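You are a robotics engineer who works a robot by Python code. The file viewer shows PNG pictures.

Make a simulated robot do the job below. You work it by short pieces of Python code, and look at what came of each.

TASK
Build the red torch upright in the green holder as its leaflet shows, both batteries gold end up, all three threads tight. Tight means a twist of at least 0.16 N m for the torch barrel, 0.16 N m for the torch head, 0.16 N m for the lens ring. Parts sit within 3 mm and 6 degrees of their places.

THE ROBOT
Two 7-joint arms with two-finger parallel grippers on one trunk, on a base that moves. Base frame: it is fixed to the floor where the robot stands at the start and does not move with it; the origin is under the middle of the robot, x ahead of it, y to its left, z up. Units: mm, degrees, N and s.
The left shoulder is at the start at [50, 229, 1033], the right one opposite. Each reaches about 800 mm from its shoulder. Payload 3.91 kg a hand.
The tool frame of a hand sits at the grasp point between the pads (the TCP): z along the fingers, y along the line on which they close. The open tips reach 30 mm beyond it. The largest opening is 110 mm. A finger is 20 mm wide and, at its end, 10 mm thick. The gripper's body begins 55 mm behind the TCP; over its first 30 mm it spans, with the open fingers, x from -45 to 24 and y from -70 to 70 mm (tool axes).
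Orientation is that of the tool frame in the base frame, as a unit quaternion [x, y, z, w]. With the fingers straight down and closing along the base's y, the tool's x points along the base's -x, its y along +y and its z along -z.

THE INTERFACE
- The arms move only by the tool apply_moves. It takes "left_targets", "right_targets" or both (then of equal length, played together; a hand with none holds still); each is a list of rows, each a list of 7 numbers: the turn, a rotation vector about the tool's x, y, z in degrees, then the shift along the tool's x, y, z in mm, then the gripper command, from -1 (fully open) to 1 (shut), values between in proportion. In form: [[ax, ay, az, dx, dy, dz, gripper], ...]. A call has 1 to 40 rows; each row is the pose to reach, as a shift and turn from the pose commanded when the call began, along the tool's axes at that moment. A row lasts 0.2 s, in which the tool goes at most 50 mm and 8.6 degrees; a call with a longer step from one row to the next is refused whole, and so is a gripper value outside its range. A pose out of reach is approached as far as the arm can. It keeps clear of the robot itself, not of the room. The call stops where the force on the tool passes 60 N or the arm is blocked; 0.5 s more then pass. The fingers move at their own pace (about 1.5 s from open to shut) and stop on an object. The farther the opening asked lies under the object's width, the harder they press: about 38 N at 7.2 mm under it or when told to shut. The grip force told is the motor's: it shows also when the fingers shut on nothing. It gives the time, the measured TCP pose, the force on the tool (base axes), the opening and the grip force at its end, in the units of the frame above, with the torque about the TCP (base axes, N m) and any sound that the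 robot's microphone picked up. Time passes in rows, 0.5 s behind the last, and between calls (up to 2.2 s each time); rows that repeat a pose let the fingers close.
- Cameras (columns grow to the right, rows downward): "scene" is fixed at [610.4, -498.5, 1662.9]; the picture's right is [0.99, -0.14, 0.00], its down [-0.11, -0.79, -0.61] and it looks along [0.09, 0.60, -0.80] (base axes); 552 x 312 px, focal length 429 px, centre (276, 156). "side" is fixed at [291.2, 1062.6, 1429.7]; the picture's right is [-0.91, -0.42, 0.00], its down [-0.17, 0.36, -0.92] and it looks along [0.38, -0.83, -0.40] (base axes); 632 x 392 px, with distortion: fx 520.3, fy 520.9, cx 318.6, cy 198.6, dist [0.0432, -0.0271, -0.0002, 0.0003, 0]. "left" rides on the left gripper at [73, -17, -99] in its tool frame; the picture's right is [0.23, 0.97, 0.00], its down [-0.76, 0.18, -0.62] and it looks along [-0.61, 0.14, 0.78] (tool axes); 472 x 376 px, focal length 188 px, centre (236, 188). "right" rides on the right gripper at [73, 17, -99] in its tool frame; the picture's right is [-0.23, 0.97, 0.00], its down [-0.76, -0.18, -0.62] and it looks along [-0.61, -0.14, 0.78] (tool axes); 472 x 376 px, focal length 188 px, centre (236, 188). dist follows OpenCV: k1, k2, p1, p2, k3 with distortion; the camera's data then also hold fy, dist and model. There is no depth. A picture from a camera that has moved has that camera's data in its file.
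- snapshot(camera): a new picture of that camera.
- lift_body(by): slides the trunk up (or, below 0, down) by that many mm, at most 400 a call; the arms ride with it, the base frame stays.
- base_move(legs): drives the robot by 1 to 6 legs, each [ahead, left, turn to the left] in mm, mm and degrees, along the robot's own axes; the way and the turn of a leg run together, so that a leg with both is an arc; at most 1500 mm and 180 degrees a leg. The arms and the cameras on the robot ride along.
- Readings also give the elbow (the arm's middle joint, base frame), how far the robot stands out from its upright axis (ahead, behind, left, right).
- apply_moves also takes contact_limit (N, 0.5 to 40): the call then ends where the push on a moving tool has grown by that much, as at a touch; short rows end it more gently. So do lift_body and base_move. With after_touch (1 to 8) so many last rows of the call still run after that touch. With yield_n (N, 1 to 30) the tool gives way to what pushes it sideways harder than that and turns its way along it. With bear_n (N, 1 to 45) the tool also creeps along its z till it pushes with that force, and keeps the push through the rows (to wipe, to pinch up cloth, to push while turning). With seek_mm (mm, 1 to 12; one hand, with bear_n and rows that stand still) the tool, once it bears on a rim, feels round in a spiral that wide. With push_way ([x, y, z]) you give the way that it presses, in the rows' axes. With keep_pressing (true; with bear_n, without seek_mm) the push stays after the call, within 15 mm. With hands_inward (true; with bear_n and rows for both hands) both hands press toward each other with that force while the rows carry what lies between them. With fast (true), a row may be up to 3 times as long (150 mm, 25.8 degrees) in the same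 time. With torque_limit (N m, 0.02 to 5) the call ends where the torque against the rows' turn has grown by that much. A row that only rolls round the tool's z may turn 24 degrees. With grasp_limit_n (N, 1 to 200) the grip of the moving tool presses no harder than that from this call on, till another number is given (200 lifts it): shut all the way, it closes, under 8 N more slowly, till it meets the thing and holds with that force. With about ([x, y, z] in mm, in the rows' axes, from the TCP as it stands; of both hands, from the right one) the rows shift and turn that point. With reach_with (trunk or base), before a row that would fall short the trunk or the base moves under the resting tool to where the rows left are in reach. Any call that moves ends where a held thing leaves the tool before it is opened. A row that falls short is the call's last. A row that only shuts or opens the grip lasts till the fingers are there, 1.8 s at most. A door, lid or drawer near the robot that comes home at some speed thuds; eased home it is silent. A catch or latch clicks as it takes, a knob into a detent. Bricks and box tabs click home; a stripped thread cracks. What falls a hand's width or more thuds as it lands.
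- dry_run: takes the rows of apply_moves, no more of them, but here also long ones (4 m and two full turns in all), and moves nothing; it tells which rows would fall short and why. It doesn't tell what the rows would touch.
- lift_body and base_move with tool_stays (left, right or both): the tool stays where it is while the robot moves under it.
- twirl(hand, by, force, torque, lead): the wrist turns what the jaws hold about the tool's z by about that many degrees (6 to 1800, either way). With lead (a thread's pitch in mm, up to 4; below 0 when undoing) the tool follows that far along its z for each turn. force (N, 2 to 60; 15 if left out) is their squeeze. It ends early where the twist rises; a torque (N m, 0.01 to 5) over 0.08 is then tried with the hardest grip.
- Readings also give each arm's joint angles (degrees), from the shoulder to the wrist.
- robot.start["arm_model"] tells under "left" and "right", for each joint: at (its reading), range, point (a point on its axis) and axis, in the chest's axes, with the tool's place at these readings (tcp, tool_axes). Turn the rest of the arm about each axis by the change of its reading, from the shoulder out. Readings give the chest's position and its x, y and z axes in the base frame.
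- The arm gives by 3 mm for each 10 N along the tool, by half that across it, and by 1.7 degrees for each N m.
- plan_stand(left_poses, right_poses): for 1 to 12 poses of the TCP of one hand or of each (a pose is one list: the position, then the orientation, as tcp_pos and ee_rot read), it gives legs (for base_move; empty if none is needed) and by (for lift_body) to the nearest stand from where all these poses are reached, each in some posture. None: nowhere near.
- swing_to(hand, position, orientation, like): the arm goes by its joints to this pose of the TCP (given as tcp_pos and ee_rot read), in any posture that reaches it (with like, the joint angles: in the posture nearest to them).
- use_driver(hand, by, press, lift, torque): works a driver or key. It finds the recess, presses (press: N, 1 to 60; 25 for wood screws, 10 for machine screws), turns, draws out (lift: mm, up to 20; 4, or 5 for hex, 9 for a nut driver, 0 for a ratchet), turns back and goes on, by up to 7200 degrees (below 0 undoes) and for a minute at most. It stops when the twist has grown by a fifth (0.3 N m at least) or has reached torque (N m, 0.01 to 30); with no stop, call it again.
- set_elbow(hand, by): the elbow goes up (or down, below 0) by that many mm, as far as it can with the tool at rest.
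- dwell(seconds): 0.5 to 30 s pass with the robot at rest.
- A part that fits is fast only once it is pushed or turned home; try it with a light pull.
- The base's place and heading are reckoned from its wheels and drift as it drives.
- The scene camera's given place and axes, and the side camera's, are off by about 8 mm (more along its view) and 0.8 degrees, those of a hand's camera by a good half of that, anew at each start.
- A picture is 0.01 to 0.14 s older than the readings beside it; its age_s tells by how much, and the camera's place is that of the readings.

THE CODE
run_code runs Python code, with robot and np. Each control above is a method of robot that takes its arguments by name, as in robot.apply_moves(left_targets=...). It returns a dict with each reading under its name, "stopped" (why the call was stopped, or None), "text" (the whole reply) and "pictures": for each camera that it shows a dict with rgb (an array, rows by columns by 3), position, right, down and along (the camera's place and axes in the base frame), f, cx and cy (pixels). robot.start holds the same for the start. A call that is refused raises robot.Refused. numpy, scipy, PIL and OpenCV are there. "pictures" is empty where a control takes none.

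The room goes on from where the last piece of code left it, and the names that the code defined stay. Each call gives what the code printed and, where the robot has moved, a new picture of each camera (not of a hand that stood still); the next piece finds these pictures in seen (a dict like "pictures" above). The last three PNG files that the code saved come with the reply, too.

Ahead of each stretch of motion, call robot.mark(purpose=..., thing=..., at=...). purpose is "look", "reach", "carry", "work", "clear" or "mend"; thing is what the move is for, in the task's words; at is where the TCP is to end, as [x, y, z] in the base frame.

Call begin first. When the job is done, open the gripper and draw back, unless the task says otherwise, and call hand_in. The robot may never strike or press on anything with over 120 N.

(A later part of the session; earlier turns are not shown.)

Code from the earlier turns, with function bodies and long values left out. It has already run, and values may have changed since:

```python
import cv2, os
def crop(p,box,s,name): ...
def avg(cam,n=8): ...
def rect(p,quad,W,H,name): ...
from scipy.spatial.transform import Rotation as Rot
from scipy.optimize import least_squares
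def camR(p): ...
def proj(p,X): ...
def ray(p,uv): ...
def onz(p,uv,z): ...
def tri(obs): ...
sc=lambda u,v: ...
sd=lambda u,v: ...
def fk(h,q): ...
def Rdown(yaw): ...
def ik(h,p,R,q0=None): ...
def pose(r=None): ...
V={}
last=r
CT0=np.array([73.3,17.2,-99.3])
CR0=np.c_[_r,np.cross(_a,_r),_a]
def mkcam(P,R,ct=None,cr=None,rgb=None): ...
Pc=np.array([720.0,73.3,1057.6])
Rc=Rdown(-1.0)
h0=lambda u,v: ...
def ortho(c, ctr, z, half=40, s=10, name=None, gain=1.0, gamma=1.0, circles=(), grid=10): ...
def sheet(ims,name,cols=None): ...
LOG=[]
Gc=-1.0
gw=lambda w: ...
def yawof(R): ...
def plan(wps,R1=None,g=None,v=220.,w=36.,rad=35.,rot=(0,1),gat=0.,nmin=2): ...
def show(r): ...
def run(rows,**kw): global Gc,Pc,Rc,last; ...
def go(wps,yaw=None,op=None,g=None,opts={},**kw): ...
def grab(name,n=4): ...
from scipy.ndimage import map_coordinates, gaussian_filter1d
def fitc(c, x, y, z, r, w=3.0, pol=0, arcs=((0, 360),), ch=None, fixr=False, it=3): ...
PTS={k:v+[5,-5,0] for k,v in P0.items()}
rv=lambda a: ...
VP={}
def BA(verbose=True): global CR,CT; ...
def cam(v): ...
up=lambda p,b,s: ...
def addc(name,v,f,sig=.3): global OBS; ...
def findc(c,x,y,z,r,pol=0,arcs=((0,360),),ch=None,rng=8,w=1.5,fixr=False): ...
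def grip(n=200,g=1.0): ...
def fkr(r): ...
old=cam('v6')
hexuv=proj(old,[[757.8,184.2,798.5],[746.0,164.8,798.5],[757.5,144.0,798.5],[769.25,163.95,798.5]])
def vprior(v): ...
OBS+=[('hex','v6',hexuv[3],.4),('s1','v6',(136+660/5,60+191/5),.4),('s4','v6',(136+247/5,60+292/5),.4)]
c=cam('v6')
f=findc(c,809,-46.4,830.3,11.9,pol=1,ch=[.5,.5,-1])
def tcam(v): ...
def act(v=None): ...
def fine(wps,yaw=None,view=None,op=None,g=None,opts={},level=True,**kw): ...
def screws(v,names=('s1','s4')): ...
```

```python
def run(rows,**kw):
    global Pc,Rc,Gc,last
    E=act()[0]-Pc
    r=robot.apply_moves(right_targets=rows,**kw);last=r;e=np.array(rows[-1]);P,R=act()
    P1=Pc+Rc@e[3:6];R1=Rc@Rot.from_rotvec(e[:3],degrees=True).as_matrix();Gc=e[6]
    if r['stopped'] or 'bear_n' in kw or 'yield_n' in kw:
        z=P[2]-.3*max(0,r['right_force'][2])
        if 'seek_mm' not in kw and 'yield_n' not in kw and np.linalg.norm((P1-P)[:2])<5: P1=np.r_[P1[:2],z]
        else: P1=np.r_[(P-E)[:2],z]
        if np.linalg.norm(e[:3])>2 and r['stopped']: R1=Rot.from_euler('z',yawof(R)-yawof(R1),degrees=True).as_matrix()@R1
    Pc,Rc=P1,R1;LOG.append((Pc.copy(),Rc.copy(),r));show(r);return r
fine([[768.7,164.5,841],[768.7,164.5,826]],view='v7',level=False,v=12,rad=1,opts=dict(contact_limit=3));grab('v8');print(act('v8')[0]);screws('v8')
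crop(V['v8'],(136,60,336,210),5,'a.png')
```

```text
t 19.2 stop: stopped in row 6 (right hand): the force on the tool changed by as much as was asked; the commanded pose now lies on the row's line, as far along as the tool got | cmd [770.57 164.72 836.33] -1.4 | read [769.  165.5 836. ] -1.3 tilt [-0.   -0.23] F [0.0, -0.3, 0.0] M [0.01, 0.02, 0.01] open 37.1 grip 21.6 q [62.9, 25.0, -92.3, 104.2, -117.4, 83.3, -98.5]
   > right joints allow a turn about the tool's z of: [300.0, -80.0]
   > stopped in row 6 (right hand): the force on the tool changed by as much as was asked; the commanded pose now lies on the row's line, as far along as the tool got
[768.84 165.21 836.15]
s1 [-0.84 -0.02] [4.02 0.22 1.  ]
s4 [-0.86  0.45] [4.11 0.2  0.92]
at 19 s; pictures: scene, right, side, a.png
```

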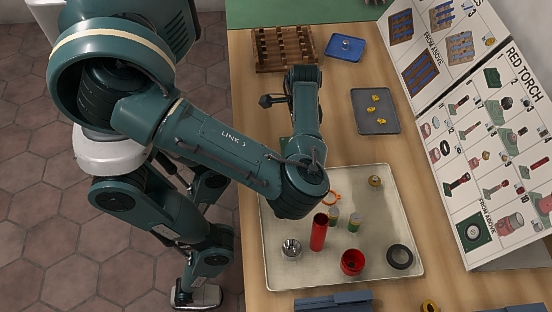

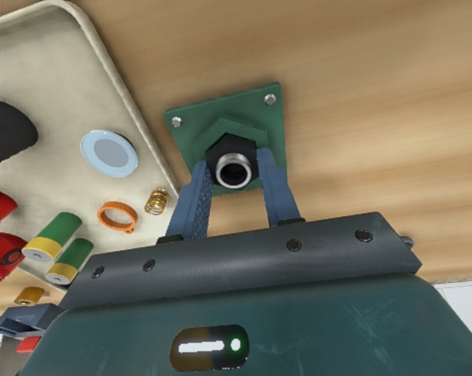

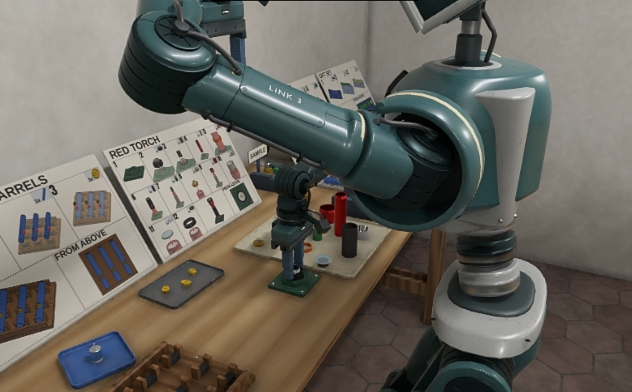

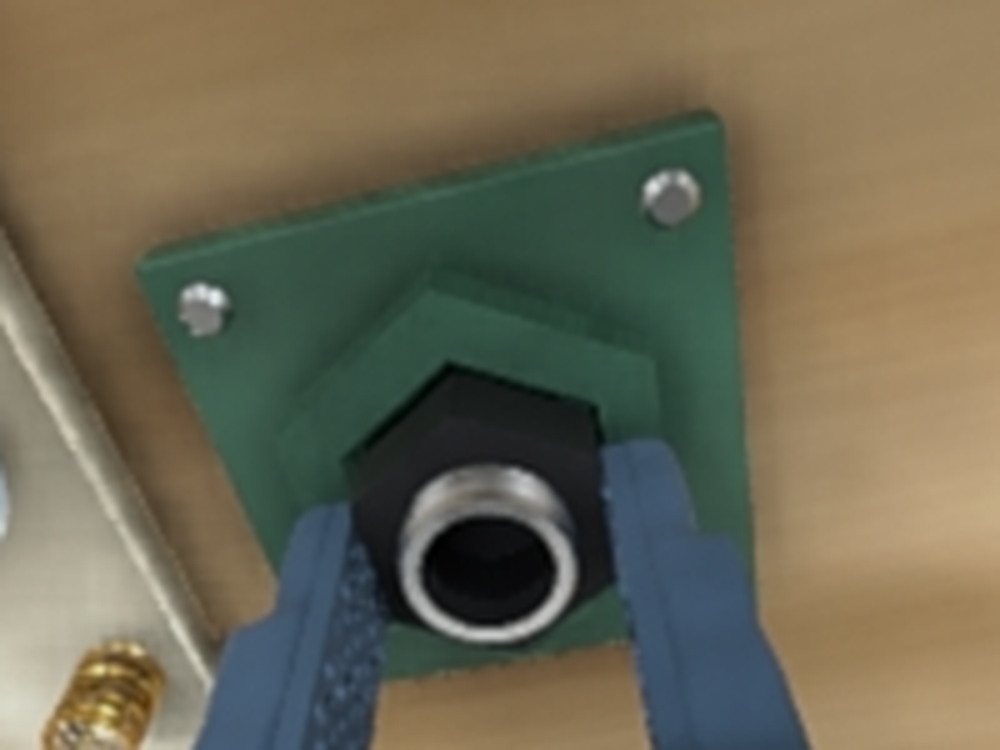

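```python
go([Pc+[-.7,-.7,-.5],Pc+[-.7,-.7,-11]],v=12,rad=.5,opts=dict(contact_limit=4));grab('v9');print(act('v9')[0]);screws('v9')
print(findc(tcam('v9'),0,0,-16.7,10,pol=1))
crop(V['v9'],(136,60,336,210),5,'a.png')
```

```text
t 21.0 stop: stopped in row 6 (right hand): the force on the tool changed by as much as was asked; the commanded pose now lies on the row's line, as far along as the tool got | cmd [769.87 164.02 830.62] -1.4 | read [768.6 163.9 830.8] -1.3 tilt [-0.   -0.23] F [-0.7, 0.5, 0.5] M [0.02, 0.03, -0.01] open 37.1 grip 21.5 q [62.4, 25.0, -92.7, 103.7, -117.9, 82.6, -98.7]
   > right joints allow a turn about the tool's z of: [300.0, -80.0]
   > stopped in row 6 (right hand): the force on the tool changed by as much as was asked; the commanded pose now lies on the row's line, as far along as the tool got
[768.57 164.05 830.89]
s1 [-0.46 -0.18] [4.05 0.19 1.  ]
s4 [-0.59 -0.11] [4.25 0.2  1.  ]
[  0.08  -0.32 -16.7   10.05   0.04   1.  ]
at 21 s; pictures: scene, right, side, a.png
```

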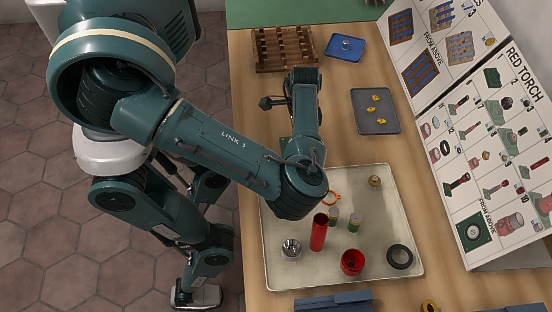

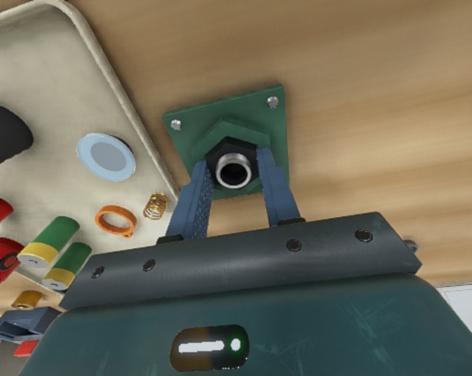

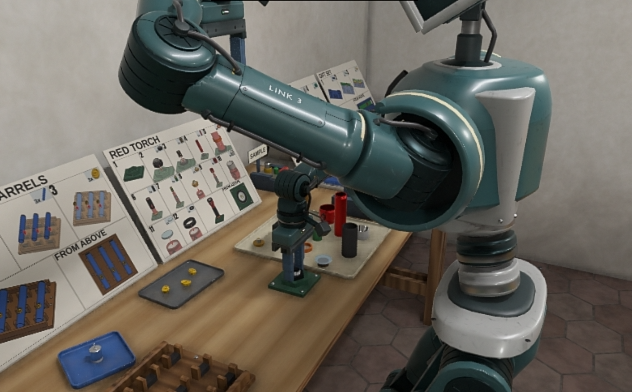

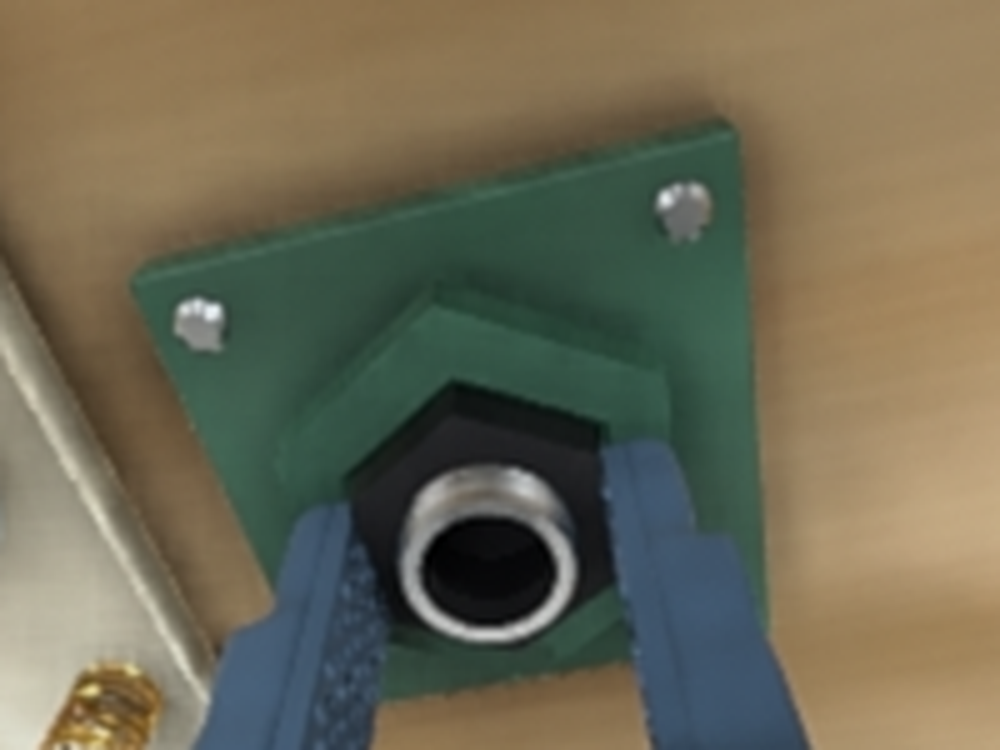

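```python
def onx(p,uv,x):
    o,d=ray(p,uv);return o+d*(x-o[0])/d[0]
t=tcam('v5');print(onx(t,(136+456/5,90+268/5),-21.86),onx(t,(136+458/5,90+224/5),-21.86),onx(t,(136+492/5,90+314/5),-13.2))
print('rim',onx(t,(136+455/5,60+380/5),-23.3))
for v in('v6','v7','v8','v9'):
    c=cam(v)
    for k in('s1','s4'): addc(k,v,findc(c,*PTS[k],3.9,pol=-1,ch=[1,-1,0],rng=4,w=1.2))
    addc('lens',v,findc(c,742,66,796.2,21,pol=1,ch=[1,0,-1]),.4)
BA(False);print({k:PTS[k] for k in('s1','s4','hex','lens','spring')})
def cylov(c,x,y,circ,half=25,s=12,gamma=.8):
    # zoomed picture with circles (z,r) of an upright part drawn in
    u=proj(c,[x,y,np.mean([a[0] for a in circ])])[0];b=[int(u[0]-half),int(u[1]-half)];b+=[b[0]+2*half,b[1]+2*half]
    im=(255*(up(c,tuple(b),s)/255.)**gamma).astype(np.uint8)
    for z,r in circ:
        th=np.arange(0,6.28,.15)
        for q in proj(c,np.c_[x+r*np.cos(th),y+r*np.sin(th),z+0*th]): cv2.circle(im,(int((q[0]-b[0])*s),int((q[1]-b[1])*s)),1,(0,255,255),-1)
    return im
sheet([cylov(cam(v),799.8,76.3,[(783.5,8),(807,8)],20 if v!='D' else 10,12 if v!='D' else 24) for v in('v0','v6','v9','D')],'a.png',2)
```

```text
[-21.86   0.28 -23.31] [-21.86   0.11 -38.59] [-13.2    3.32 -24.63]
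rim [-23.3    0.21 -32.99]
cam [ 2.37  0.93  1.83 -0.39  0.08 -0.19 -1.2  -0.14] [0.42 0.43 0.66 0.14 0.15 0.11 0.15 0.51] rms 0.5031078321593715
S [  8.03   7.69 -18.59  -0.16  -0.25   0.52] 0.44
D [ 8.77  2.67  5.06  0.07  0.16 -0.13] 0.47
L [ 1.56  1.56 -3.22  0.57 -0.29  0.18] 0.66
v0 [-0.11  0.08  0.13  0.02 -0.    0.01] 0.49
v1 [-0.08  0.14 -0.08  0.01 -0.01 -0.04] 0.11
v2 [ 0.    0.08  0.01 -0.   -0.01  0.01] 0.13
v3 [-0.23 -0.4   0.06 -0.02  0.01  0.  ] 0.17
v4 [ 0.41  0.11 -0.06  0.02  0.02  0.  ] 0.15
v6 [-0.22 -0.27 -0.04 -0.05  0.01  0.02] 0.12
v7 [-0.2   0.01 -0.12  0.    0.01  0.01] 0.06
v8 [ 0.32 -0.07  0.28 -0.01 -0.01 -0.01] 0.14
v9 [ 0.13  0.21 -0.09  0.03 -0.01  0.  ] 0.14
{'s1': array([733.19, 201.04, 788.41]), 's4': array([731.56, 128.92, 788.16]), 'hex': array([768.51, 163.91, 798.44]), 'lens': array([741.69,  66.27, 796.23]), 'spring': array([799.59,  76.24, 805.51])}
at 21 s; pictures: a.png
```

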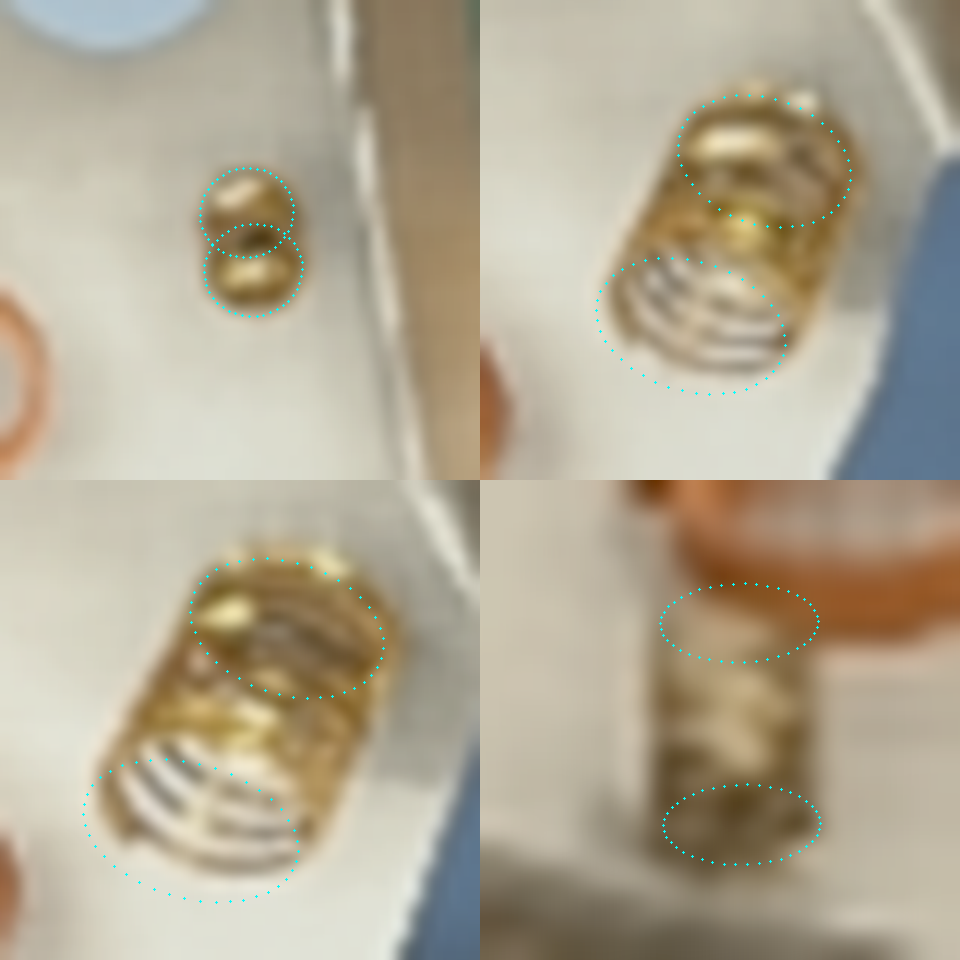

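```python
robot.mark(purpose='clear',thing='tail cap',at=[768.7,164,831])
run([[0,0,0,0,0,0,gw(48)]]);grab('v10')
t=tcam('v10');f=findc(t,0,0,-17.5,10,pol=1);print(f,'-> z of r=10.04:',t['position'][2]+(f[2]-t['position'][2])*10.04/f[3])
robot.mark(purpose='reach',thing='spring',at=[799.5,77,846])
go([[Pc[0],Pc[1],866],[801,77,866],[801,77,846]],op=40,gat=.3,rad=18,v=180);grab('v11')
sheet([cylov(cam('v11'),799.5,77,[(783,8.2),(804.5,8.2)],25,16),up(V['v10'],(176,100,296,220),7)],'a.png')
```

```text
t 21.7 stop: None | cmd [769.87 164.02 830.62] -1.4 | read [768.5 163.5 830.8] -1.6 tilt [-0.   -0.23] F [-0.4, 0.4, -0.1] M [0.0, 0.0, 0.01] open 47.9 grip 0.1 q [62.4, 25.1, -92.6, 103.8, -118.0, 82.7, -98.3]
   > right joints allow a turn about the tool's z of: [300.0, -80.0]
[ -1.09   0.36 -17.5    9.85   0.04   1.  ] -> z of r=10.04: -19.71789811245381
t 23.4 stop: None | cmd [801.  77. 846.] -1.4 | read [799.3  76.3 848.4] -1.6 tilt [-0.46  0.12] F [-0.2, -0.4, 0.2] M [-0.01, -0.01, -0.02] open 39.2 grip 0.0 q [65.0, 38.8, -90.3, 105.9, -113.0, 80.4, -110.4]
   > right joints allow a turn about the tool's z of: [310.0, -60.0]
at 23 s; pictures: scene, right, side, a.png
```

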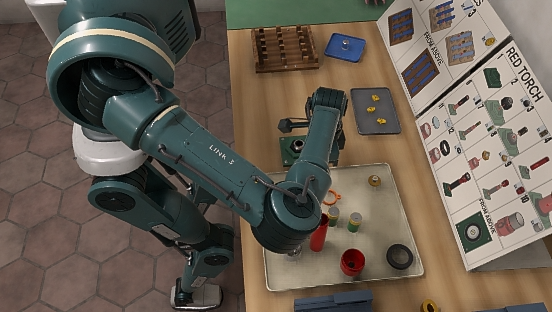

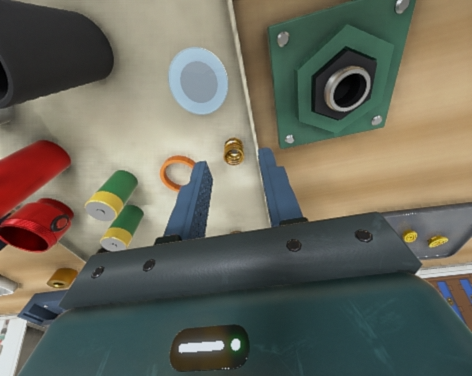

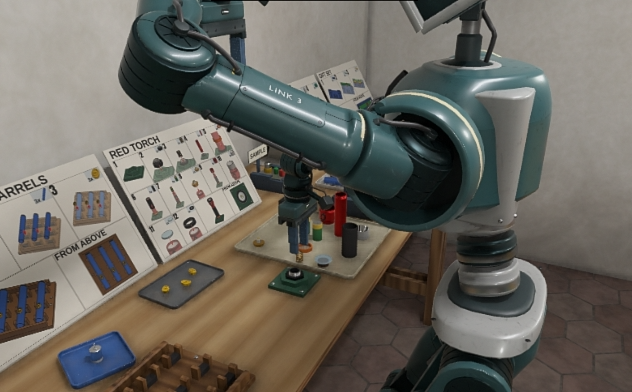

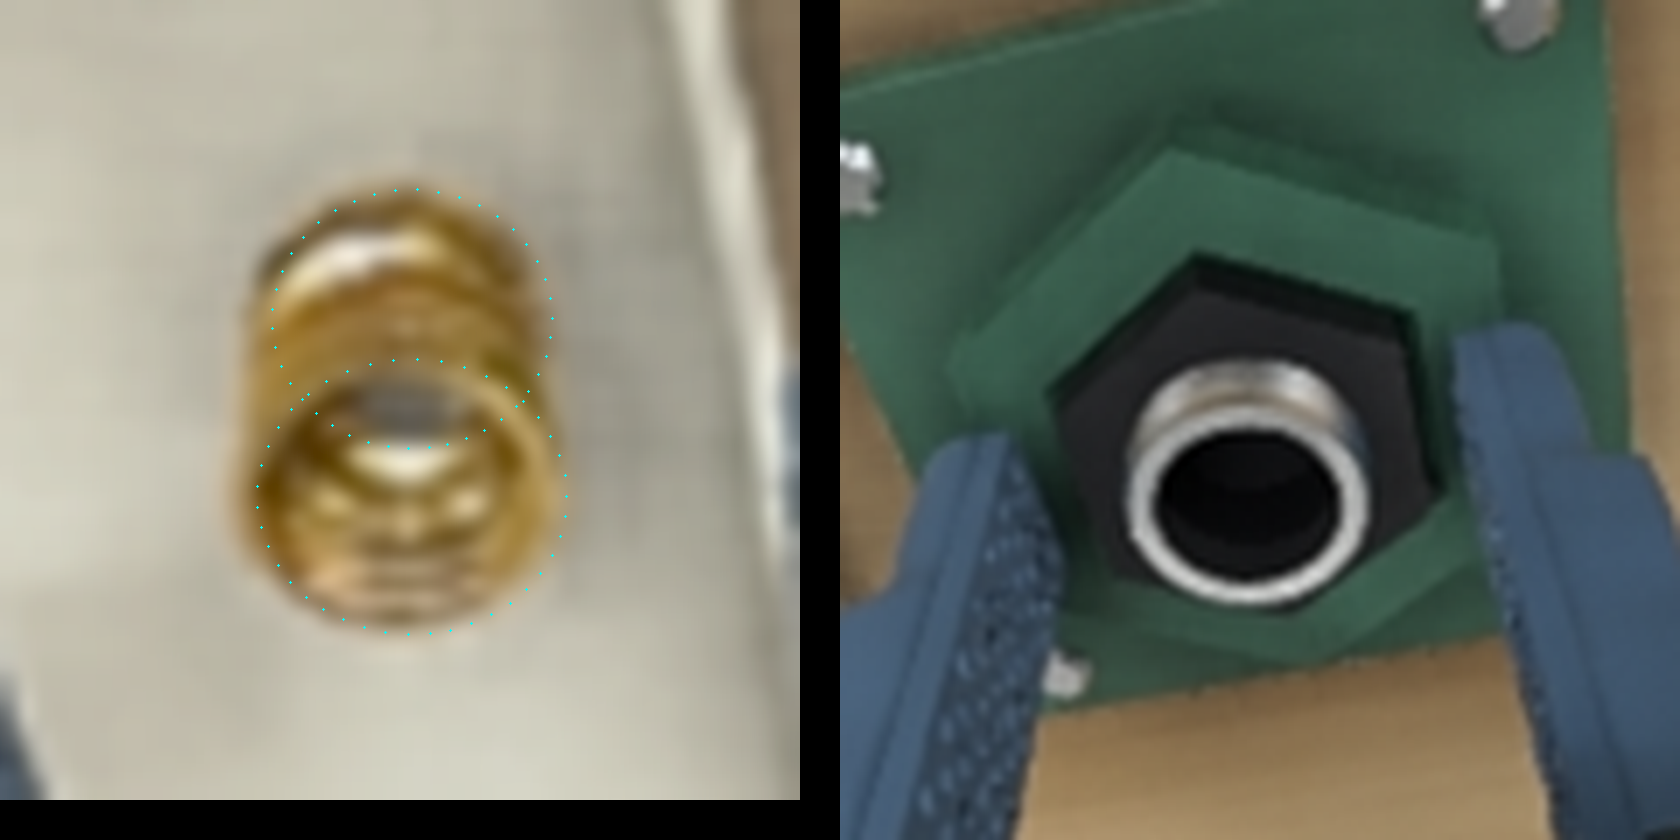

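```python
for v in('v10','v11'):
    c=cam(v)
    for k in(('s1','s4') if v=='v10' else('s2','s3','s4')): addc(k,v,findc(c,*PTS[k],3.9,pol=-1,ch=[1,-1,0],rng=4,w=1.2))
    addc('lens',v,findc(c,742,66,796.2,21,pol=1,ch=[1,0,-1]),.4)
    f=findc(c,768.5,164,811,10,pol=1);print(f);addc('cap3',v,f)
BA(False);print({k:PTS[k] for k in('s1','s2','s3','s4','hex','lens','cap3')})
from scipy.spatial import ConvexHull
def hull(c,x,y,circ):
    th=np.linspace(0,2*np.pi,90,endpoint=False)
    q=np.vstack([proj(c,np.c_[x+r*np.cos(th),y+r*np.sin(th),z+0*th]) for z,r in circ]);return ConvexHull(q),q
def fitcyl(cs,p0,ch,free=(1,1,1,1,1),w=2.5,keep=None):
    # p = x,y,z0,z1,r ; ch: colour weights that are higher outside
    p=np.array(p0,float);fr=np.array(free,bool)
    for it in range(3):
        Es=[]
        for c in cs:
            h,q=hull(c,p[0],p[1],[(p[2],p[4]),(p[3],p[4])]);q=q[np.r_[h.vertices,h.vertices[0]]];s=np.r_[0,np.cumsum(np.linalg.norm(np.diff(q,axis=0),axis=1))]
            t=np.arange(0,s[-1],1.);Q=np.c_[np.interp(t,s,q[:,0]),np.interp(t,s,q[:,1])];T=np.roll(Q,-1,0)-np.roll(Q,1,0);N=np.c_[T[:,1],-T[:,0]];N/=np.linalg.norm(N,axis=1)[:,None]
            d=np.linspace(-w,w,41);U=Q[:,None]+N[:,None]*d[None,:,None]
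            I=np.stack([map_coordinates(c['rgb'][...,k].astype(float),[U[...,1]-.5,U[...,0]-.5],order=3,mode='nearest') for k in range(3)],-1)
            G=np.gradient(I,axis=1);g=G@np.array(ch,float) if ch is not None else np.linalg.norm(G,axis=2);j=g.argmax(1);E=U[np.arange(len(Q)),j]
            ok=(j>0)&(j<40)&(g.max(1)>.3*np.percentile(g.max(1),75))&(E[:,0]>2)&(E[:,1]>2)&(E[:,0]<c['rgb'].shape[1]-2)
            if keep: ok&=keep(E)
            Es.append(E[ok])
        def f(a):
            pp=p.copy();pp[fr]=a;o=[]
            for c,E in zip(cs,Es):
                h,_=hull(c,pp[0],pp[1],[(pp[2],pp[4]),(pp[3],pp[4])]);o.append((E@h.equations[:,:2].T+h.equations[:,2]).max(1))
            return np.concatenate(o)
        s=least_squares(f,p[fr],loss='cauchy',f_scale=.4,diff_step=None);p[fr]=s.x;w=max(1.5,w*.7)
    print('cyl',p,'res',np.median(abs(s.fun)).round(2),len(s.fun));return p
sp=fitcyl([cam(v) for v in('v6','v7','v9','v11')],[799.5,76.5,783,804.5,8.2],[0,0,1])
sp1=fitcyl([cam('v11')],sp,[0,0,1],free=(1,1,0,0,1))
bar=fitcyl([cam(v) for v in('v0','S','D','v11')],[764.7,-97.4,783,899,17],[0,1,0])
slv=fitcyl([cam(v) for v in('v0','S','D','v11','v6')],[702.5,-6,783,861,20],[.3,.6,.1])
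b1=fitcyl([cam(v) for v in('v0','S','D','v11','v6','v9')],[809.3,-46,783,830,13],[0,0,1])
orr=fitcyl([cam(v) for v in('v0','S','D','v7','v6','v9')],[815.4,16.4,783,790,20],[0,0,1])
```

```text
[769.2  163.55 811.    10.07   0.04   1.  ]
[768.25 162.9  811.    10.13   0.08   1.  ]
cam [ 2.34  0.94  1.79 -0.41  0.09 -0.16 -1.2  -0.15] [0.42 0.41 0.65 0.14 0.15 0.11 0.15 0.51] rms 0.4967845563014222
S [  7.37   8.73 -18.71  -0.23  -0.29   0.51] 0.52
D [ 8.77  4.21  4.37  0.01  0.18 -0.14] 0.48
L [ 1.63  1.6  -3.14  0.57 -0.29  0.17] 0.64
v0 [-0.1   0.03  0.09 -0.01 -0.    0.03] 0.5
v1 [-0.08  0.11 -0.1   0.   -0.   -0.03] 0.1
v10 [-0.19  0.03 -0.25  0.04  0.   -0.02] 0.23
v11 [ 0.38  0.31  0.2   0.05 -0.02 -0.04] 0.12
v2 [-0.01  0.06  0.02 -0.   -0.01  0.01] 0.13
v3 [-0.25 -0.43  0.07 -0.02  0.01  0.  ] 0.17
v4 [ 0.38  0.08 -0.06  0.02  0.02  0.01] 0.14
v6 [-0.24 -0.33 -0.02 -0.06  0.02  0.03] 0.14
v7 [-0.23 -0.04 -0.09 -0.01  0.01  0.01] 0.09
v8 [ 0.29 -0.11  0.31 -0.02 -0.01 -0.01] 0.12
v9 [ 0.09  0.17 -0.07  0.02 -0.01  0.01] 0.07
{'s1': array([733.27, 201.06, 787.98]), 's2': array([805.76, 199.41, 787.42]), 's3': array([803.82, 127.19, 787.77]), 's4': array([731.73, 128.6 , 787.42]), 'hex': array([768.61, 163.82, 798.12]), 'lens': array([741.56,  66.2 , 796.27]), 'cap3': array([768.96, 163.58, 810.76])}
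cyl [800.11  76.49 783.73 803.54   8.51] res 0.24 298
cyl [799.81  76.43 783.73 803.54   8.48] res 0.17 75
cyl [764.8  -97.74 780.33 896.86  15.37] res 0.23 470
cyl [702.37  -5.76 782.34 860.01  19.24] res 0.15 669
cyl [809.03 -46.5  781.1  828.72  12.38] res 0.15 473
cyl [815.99  15.84 780.8  789.6   19.73] res 0.15 441
at 23 s; pictures: none, as the robot has not moved
```

```python
robot.mark(purpose='reach',thing='spring',at=[799.9,76.7,826])
r=fine([[799.9,76.7,826]],view='v11',yaw=-1.4,op=32,v=25,opts=dict(contact_limit=3));grab('v12');print(act('v12')[0])
s2=fitcyl([cam('v12')],sp1,[0,0,1],free=(1,1,0,0,0))
if not r['stopped'] and np.hypot(*(s2[:2]-act('v12')[0][:2]))<2:
    grip(10);grab('v13');crop(V['v13'],(176,100,296,220),7,'a.png')
```

```text
t 25.5 stop: None | cmd [801.61  76.67 823.35] -1.2 | read [800.4  75.5 822.7] -1.1 tilt [ 0.11 -0.12] F [0.7, -0.5, 0.0] M [0.03, -0.02, 0.02] open 33.3 grip 0.0 q [62.9, 38.0, -91.7, 103.4, -115.6, 77.7, -111.3]
   > right joints allow a turn about the tool's z of: [320.0, -60.0]
[800.03  75.93 823.47]
cyl [799.56  76.02 783.73 803.54   8.48] res 0.31 88
t 27.1 stop: None | cmd [801.61  76.67 823.35] -1.2 | read [800.3  75.6 822.6] -1.1 tilt [ 0.11 -0.12] F [1.6, -0.7, 0.6] M [-0.01, 0.0, -0.02] open 16.9 grip 6.6 q [62.9, 38.0, -91.7, 103.4, -115.6, 77.7, -111.3]
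   > right joints allow a turn about the tool's z of: [320.0, -60.0]
at 27 s; pictures: scene, right, side, a.png
```

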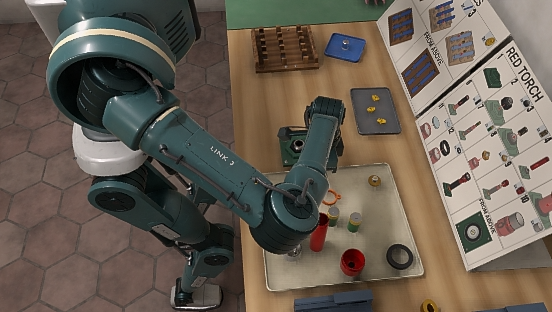

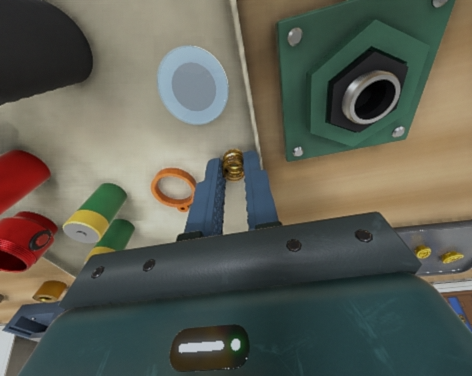

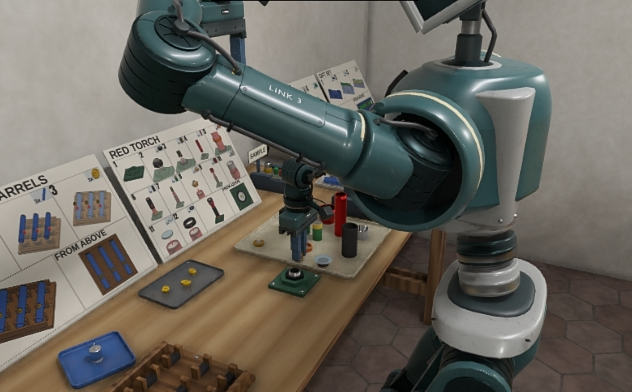

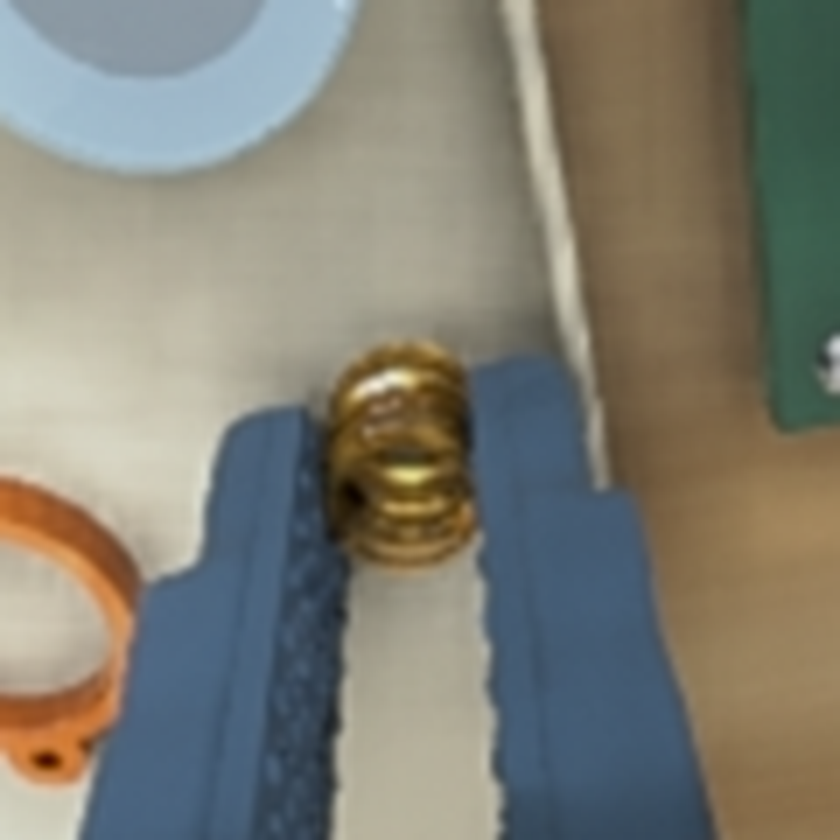

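```python
def plan(wps,R1=None,g=None,v=220.,w=36.,rad=35.,rot=(0,1),gat=0.,nmin=2):
    pts=[Pc.copy()]+[np.array(a,float) for a in wps];path=[pts[0]]
    for i in range(1,len(pts)-1):
        a,b,c=pts[i-1],pts[i],pts[i+1];la=np.linalg.norm(a-b);lc=np.linalg.norm(c-b)
        A=b+(a-b)/la*min(rad,la*.5);B=b+(c-b)/lc*min(rad,lc*.5)
        path+=[(1-t)**2*A+2*t*(1-t)*b+t*t*B for t in np.linspace(0,1,12)]
    path=np.array(path+[pts[-1]]);s=np.r_[0,np.cumsum(np.linalg.norm(np.diff(path,axis=0),axis=1)+1e-9)]
    R1=Rc if R1 is None else R1;rv_=Rot.from_matrix(Rc.T@R1).as_rotvec(degrees=True)
    for n in range(nmin,200):
        k=np.arange(n)+.5
        vel=np.minimum(1,np.minimum(k/2.,((n-k)/3.5)**1.6)) if v>40 else np.minimum(1,np.minimum(k/1.,(n-k)/1.))
        u=np.cumsum(vel)/vel.sum()
        P=np.c_[[np.interp(u*s[-1],s,path[:,k]) for k in range(3)]].T;ur=np.clip((u-rot[0])/(rot[1]-rot[0]),0,1)
        if np.diff(np.r_[0,u]).max()*s[-1]<=v*.2 and np.diff(np.r_[0,ur]).max()*np.linalg.norm(rv_)<=w*.2: break
    g=Gc if g is None else g
    return [list(map(float,np.r_[rv_*ur[i],Rc.T@(P[i]-Pc),g if u[i]>=gat else Gc])) for i in range(n)]
print(fitcyl([tcam('v13')],[0,0,-40,-19.5,8.5],[0,0,1],free=(1,1,0,0,0),keep=lambda E:(E[:,1]<153)|(E[:,1]>177)))
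robot.mark(purpose='carry',thing='spring',at=[769,163.8,843])
go([[Pc[0],Pc[1],868],[770.6,164.0,868],[770.6,164.0,857]],rad=18,v=160);grab('v14');print(act('v14')[0]);screws('v14')
print(findc(tcam('v14'),0,0,811-857,10,pol=1))
crop(V['v14'],(176,100,296,220),7,'a.png')
```

```text
cyl [ -0.33  -0.1  -40.   -19.5    8.5 ] res 0.3 40
[ -0.33  -0.1  -40.   -19.5    8.5 ]
t 29.0 stop: None | cmd [770.6 164.  857. ] -1.2 | read [767.1 164.5 857.7] -1.1 tilt [ 0.23 -0.35] F [-0.3, 0.9, 0.0] M [0.01, -0.03, -0.03] open 16.9 grip 7.0 q [64.8, 25.6, -91.3, 106.7, -115.5, 85.3, -97.3]
   > right joints allow a turn about the tool's z of: [290.0, -80.0]
[767.4  164.82 857.19]
s1 [-0.57  0.88] [3.9  0.18 0.99]
s4 [-0.7   0.61] [4.03 0.18 1.  ]
[  1.15  -0.4  -46.    10.43   0.12   0.88]
at 29 s; pictures: scene, right, side, a.png
```

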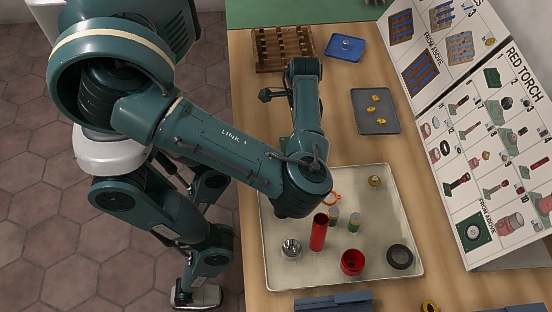

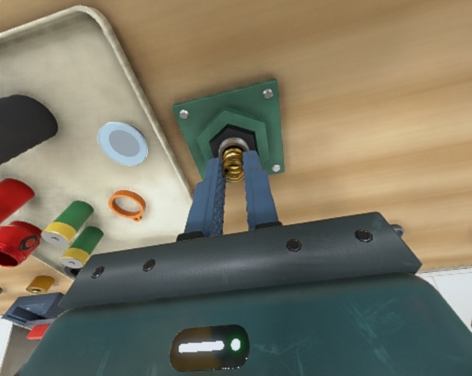

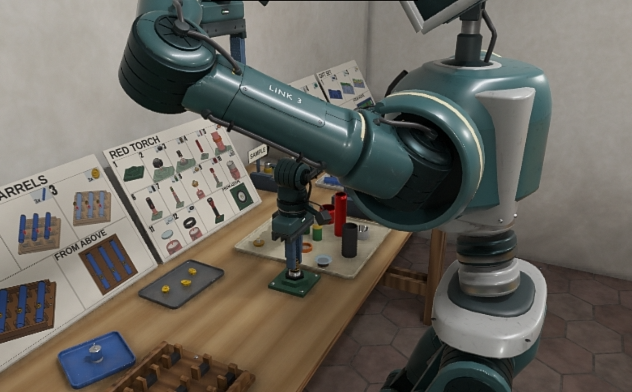

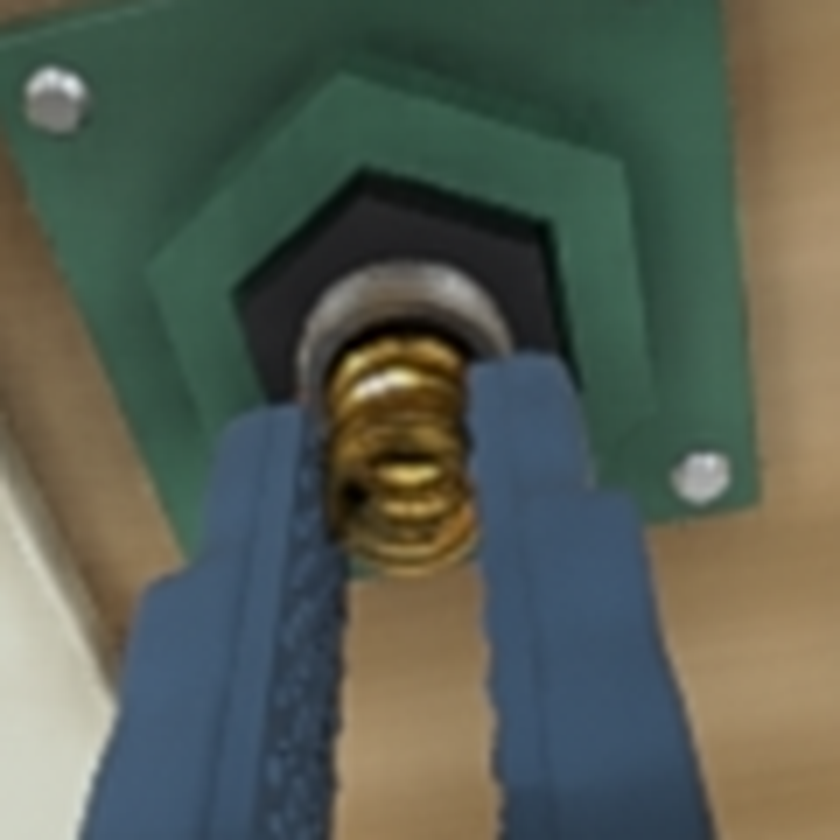

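```python
r=go([Pc+[.8,-.3,-2],Pc+[.8,-.3,-14.5]],v=14,rad=1,opts=dict(contact_limit=3));grab('v15');print(act('v15')[0]);screws('v15')
crop(V['v15'],(176,100,296,220),7,'a.png')
```

```text
t 30.6 stop: None | cmd [771.4 163.7 842.5] -1.2 | read [770.7 163.2 843.9] -1.1 tilt [ 0.23 -0.23] F [-1.6, -0.2, 1.7] M [0.01, 0.0, 0.02] open 16.9 grip 6.5 q [63.8, 25.4, -92.1, 105.0, -116.7, 83.8, -98.2]
   > right joints allow a turn about the tool's z of: [300.0, -80.0]
[770.71 162.93 844.06]
s1 [ 0.76 -0.96] [4.06 0.14 1.  ]
s4 [ 0.83 -0.86] [4.16 0.21 1.  ]
at 31 s; pictures: scene, right, side, a.png
```

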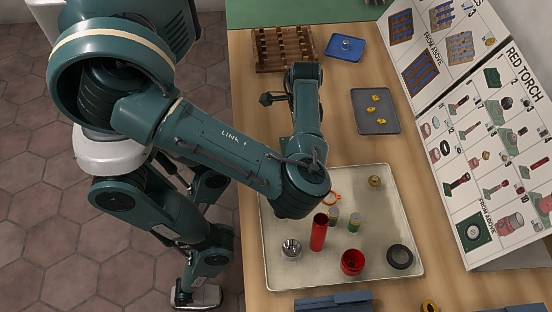

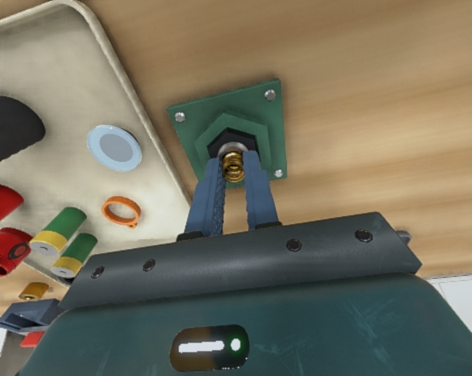

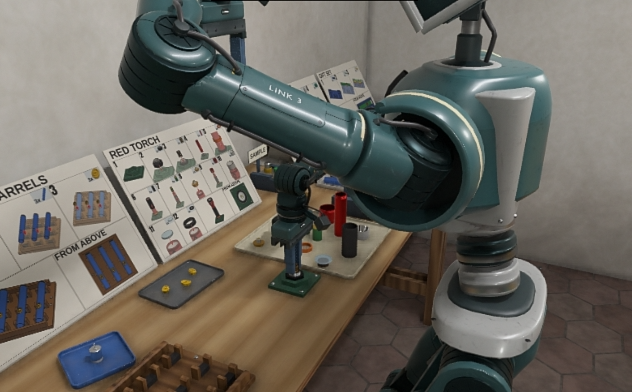

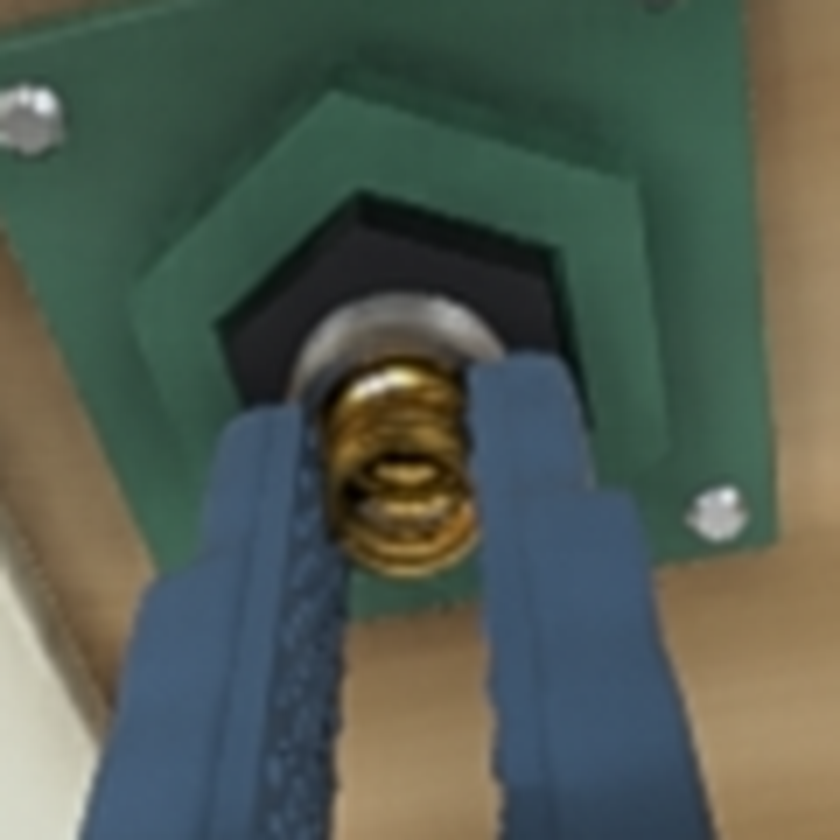

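```python
robot.mark(purpose='clear',thing='spring',at=[770,163.8,844])
run([[0,0,0,0,0,0,gw(28)]]);grab('v16')
robot.mark(purpose='reach',thing='torch barrel',at=[764.8,-97.6,940])
go([[Pc[0],Pc[1],890],[767,-20,948],[765.5,-97.6,942]],op=58,gat=.1,rad=40);grab('v17')
sheet([up(V['v16'],(176,100,296,220),7),cylov(cam('v17'),764.8,-97.6,[(781.5,16),(898,16)],60,7)],'a.png')
```

```text
t 31.2 stop: None | cmd [771.4 163.7 842.5] -1.2 | read [770.1 162.5 843.4] -1.1 tilt [ 0.23 -0.35] F [-0.5, -2.3, 3.3] M [-0.04, -0.01, -0.03] open 27.9 grip 0.0 q [63.8, 25.4, -92.1, 105.0, -116.7, 83.8, -98.2]
   > right joints allow a turn about the tool's z of: [300.0, -80.0]
t 33.9 stop: None | cmd [765.5 -97.6 942. ] -1.2 | read [763.7 -98.  943. ] -1.1 tilt [ 0.23 -0.35] F [-1.3, 0.1, 0.2] M [-0.02, -0.01, -0.02] open 57.9 grip 0.0 q [70.4, 73.4, -82.1, 120.8, -100.7, 83.5, -132.2]
   > right joints allow a turn about the tool's z of: [300.0, -40.0]
at 34 s; pictures: scene, right, side, a.png
```

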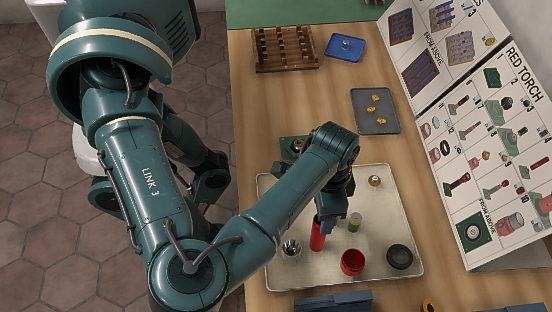

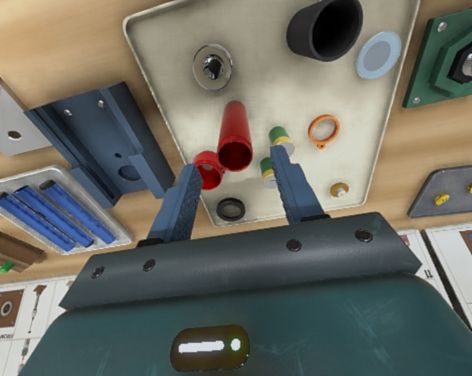

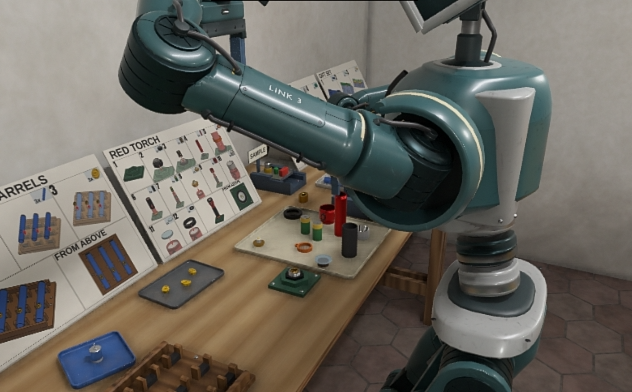

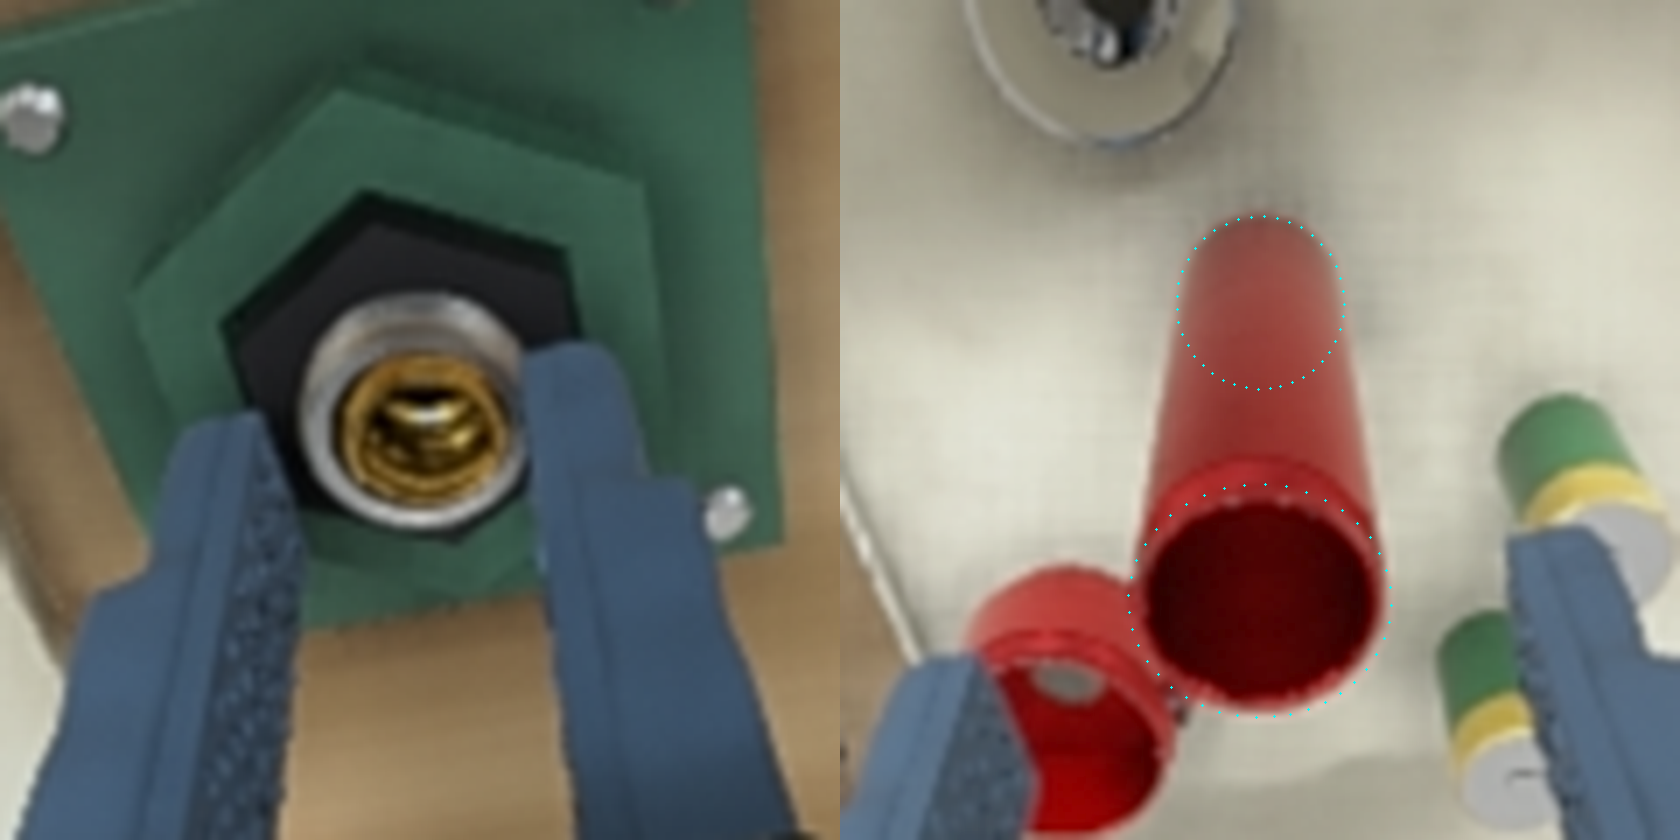

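```python
c=cam('v17')
f=findc(c,764.8,-97.6,898.5,13.6,pol=1,ch=[1,0,0]);print(f);addc('barrel','v17',f)
addc('lens','v17',findc(c,742,66,796.2,21,pol=1,ch=[1,0,-1]),.4)
for k in('s3','s4'): addc(k,'v17',findc(c,*PTS[k],3.9,pol=-1,ch=[1,-1,0],rng=4,w=1.2),.5)
for v in('v12',):
    c=cam(v)
    for k in('s2','s3','s4'): addc(k,v,findc(c,*PTS[k],3.9,pol=-1,ch=[1,-1,0],rng=4,w=1.2))
    addc('lens',v,findc(c,742,66,796.2,21,pol=1,ch=[1,0,-1]),.4);addc('cap3',v,findc(c,768.5,164,811,10,pol=1))
import io,contextlib
def BAq():
    with contextlib.redirect_stdout(io.StringIO()) as o: BA(False)
    L=o.getvalue().strip().split('\n');print(L[0]);print([l for l in L[1:] if float(l.split()[-1])>.8])
BAq();print({k:PTS[k] for k in('barrel','cap3')},act('v17')[0])
bb=findc(cam('v17'),764.8,-97.6,781.5,16,pol=1,ch=[0,1,0],arcs=((95,245),),fixr=True);print(bb)
B=PTS['barrel']
robot.mark(purpose='reach',thing='torch barrel',at=[B[0],B[1],872])
r=go([[B[0]+1.2,B[1]+.7,872]],op=52,v=80);grab('v18');print(act('v18')[0])
print(findc(tcam('v18'),0,0,B[2]-act('v18')[0][2],13.6,pol=1,ch=[1,0,0]),findc(tcam('v18'),0,0,781.5-act('v18')[0][2],16,pol=1,ch=[0,1,0],arcs=((95,245),),fixr=True))
```

```text
[764.04 -97.55 898.5   13.58   0.21   0.93]
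cam [ 2.38  1.11  1.84 -0.37  0.06 -0.11 -1.2  -0.14] [0.4  0.35 0.65 0.11 0.14 0.09 0.15 0.51] rms 0.4876279749458466
[]
{'barrel': array([764.29, -97.61, 898.68]), 'cap3': array([769.01, 163.56, 810.6 ])} [763.74 -97.9  942.98]
[764.99 -97.77 781.5   16.     0.16   1.  ]
t 35.8 stop: None | cmd [765.49 -96.91 872.  ] -1.2 | read [764.4 -96.  871.7] -1.1 tilt [ 0.23 -0.35] F [-0.2, -0.7, -0.7] M [0.01, -0.02, -0.01] open 51.7 grip 0.0 q [62.6, 69.8, -86.2, 115.6, -108.7, 74.7, -131.7]
   > right joints allow a turn about the tool's z of: [300.0, -40.0]
[764.25 -96.13 871.74]
[-1.11 -1.8  26.94 13.33  0.18  0.87] [ -0.34  -1.43 -90.24  16.     0.12   1.  ]
at 36 s; pictures: scene, right, side
```

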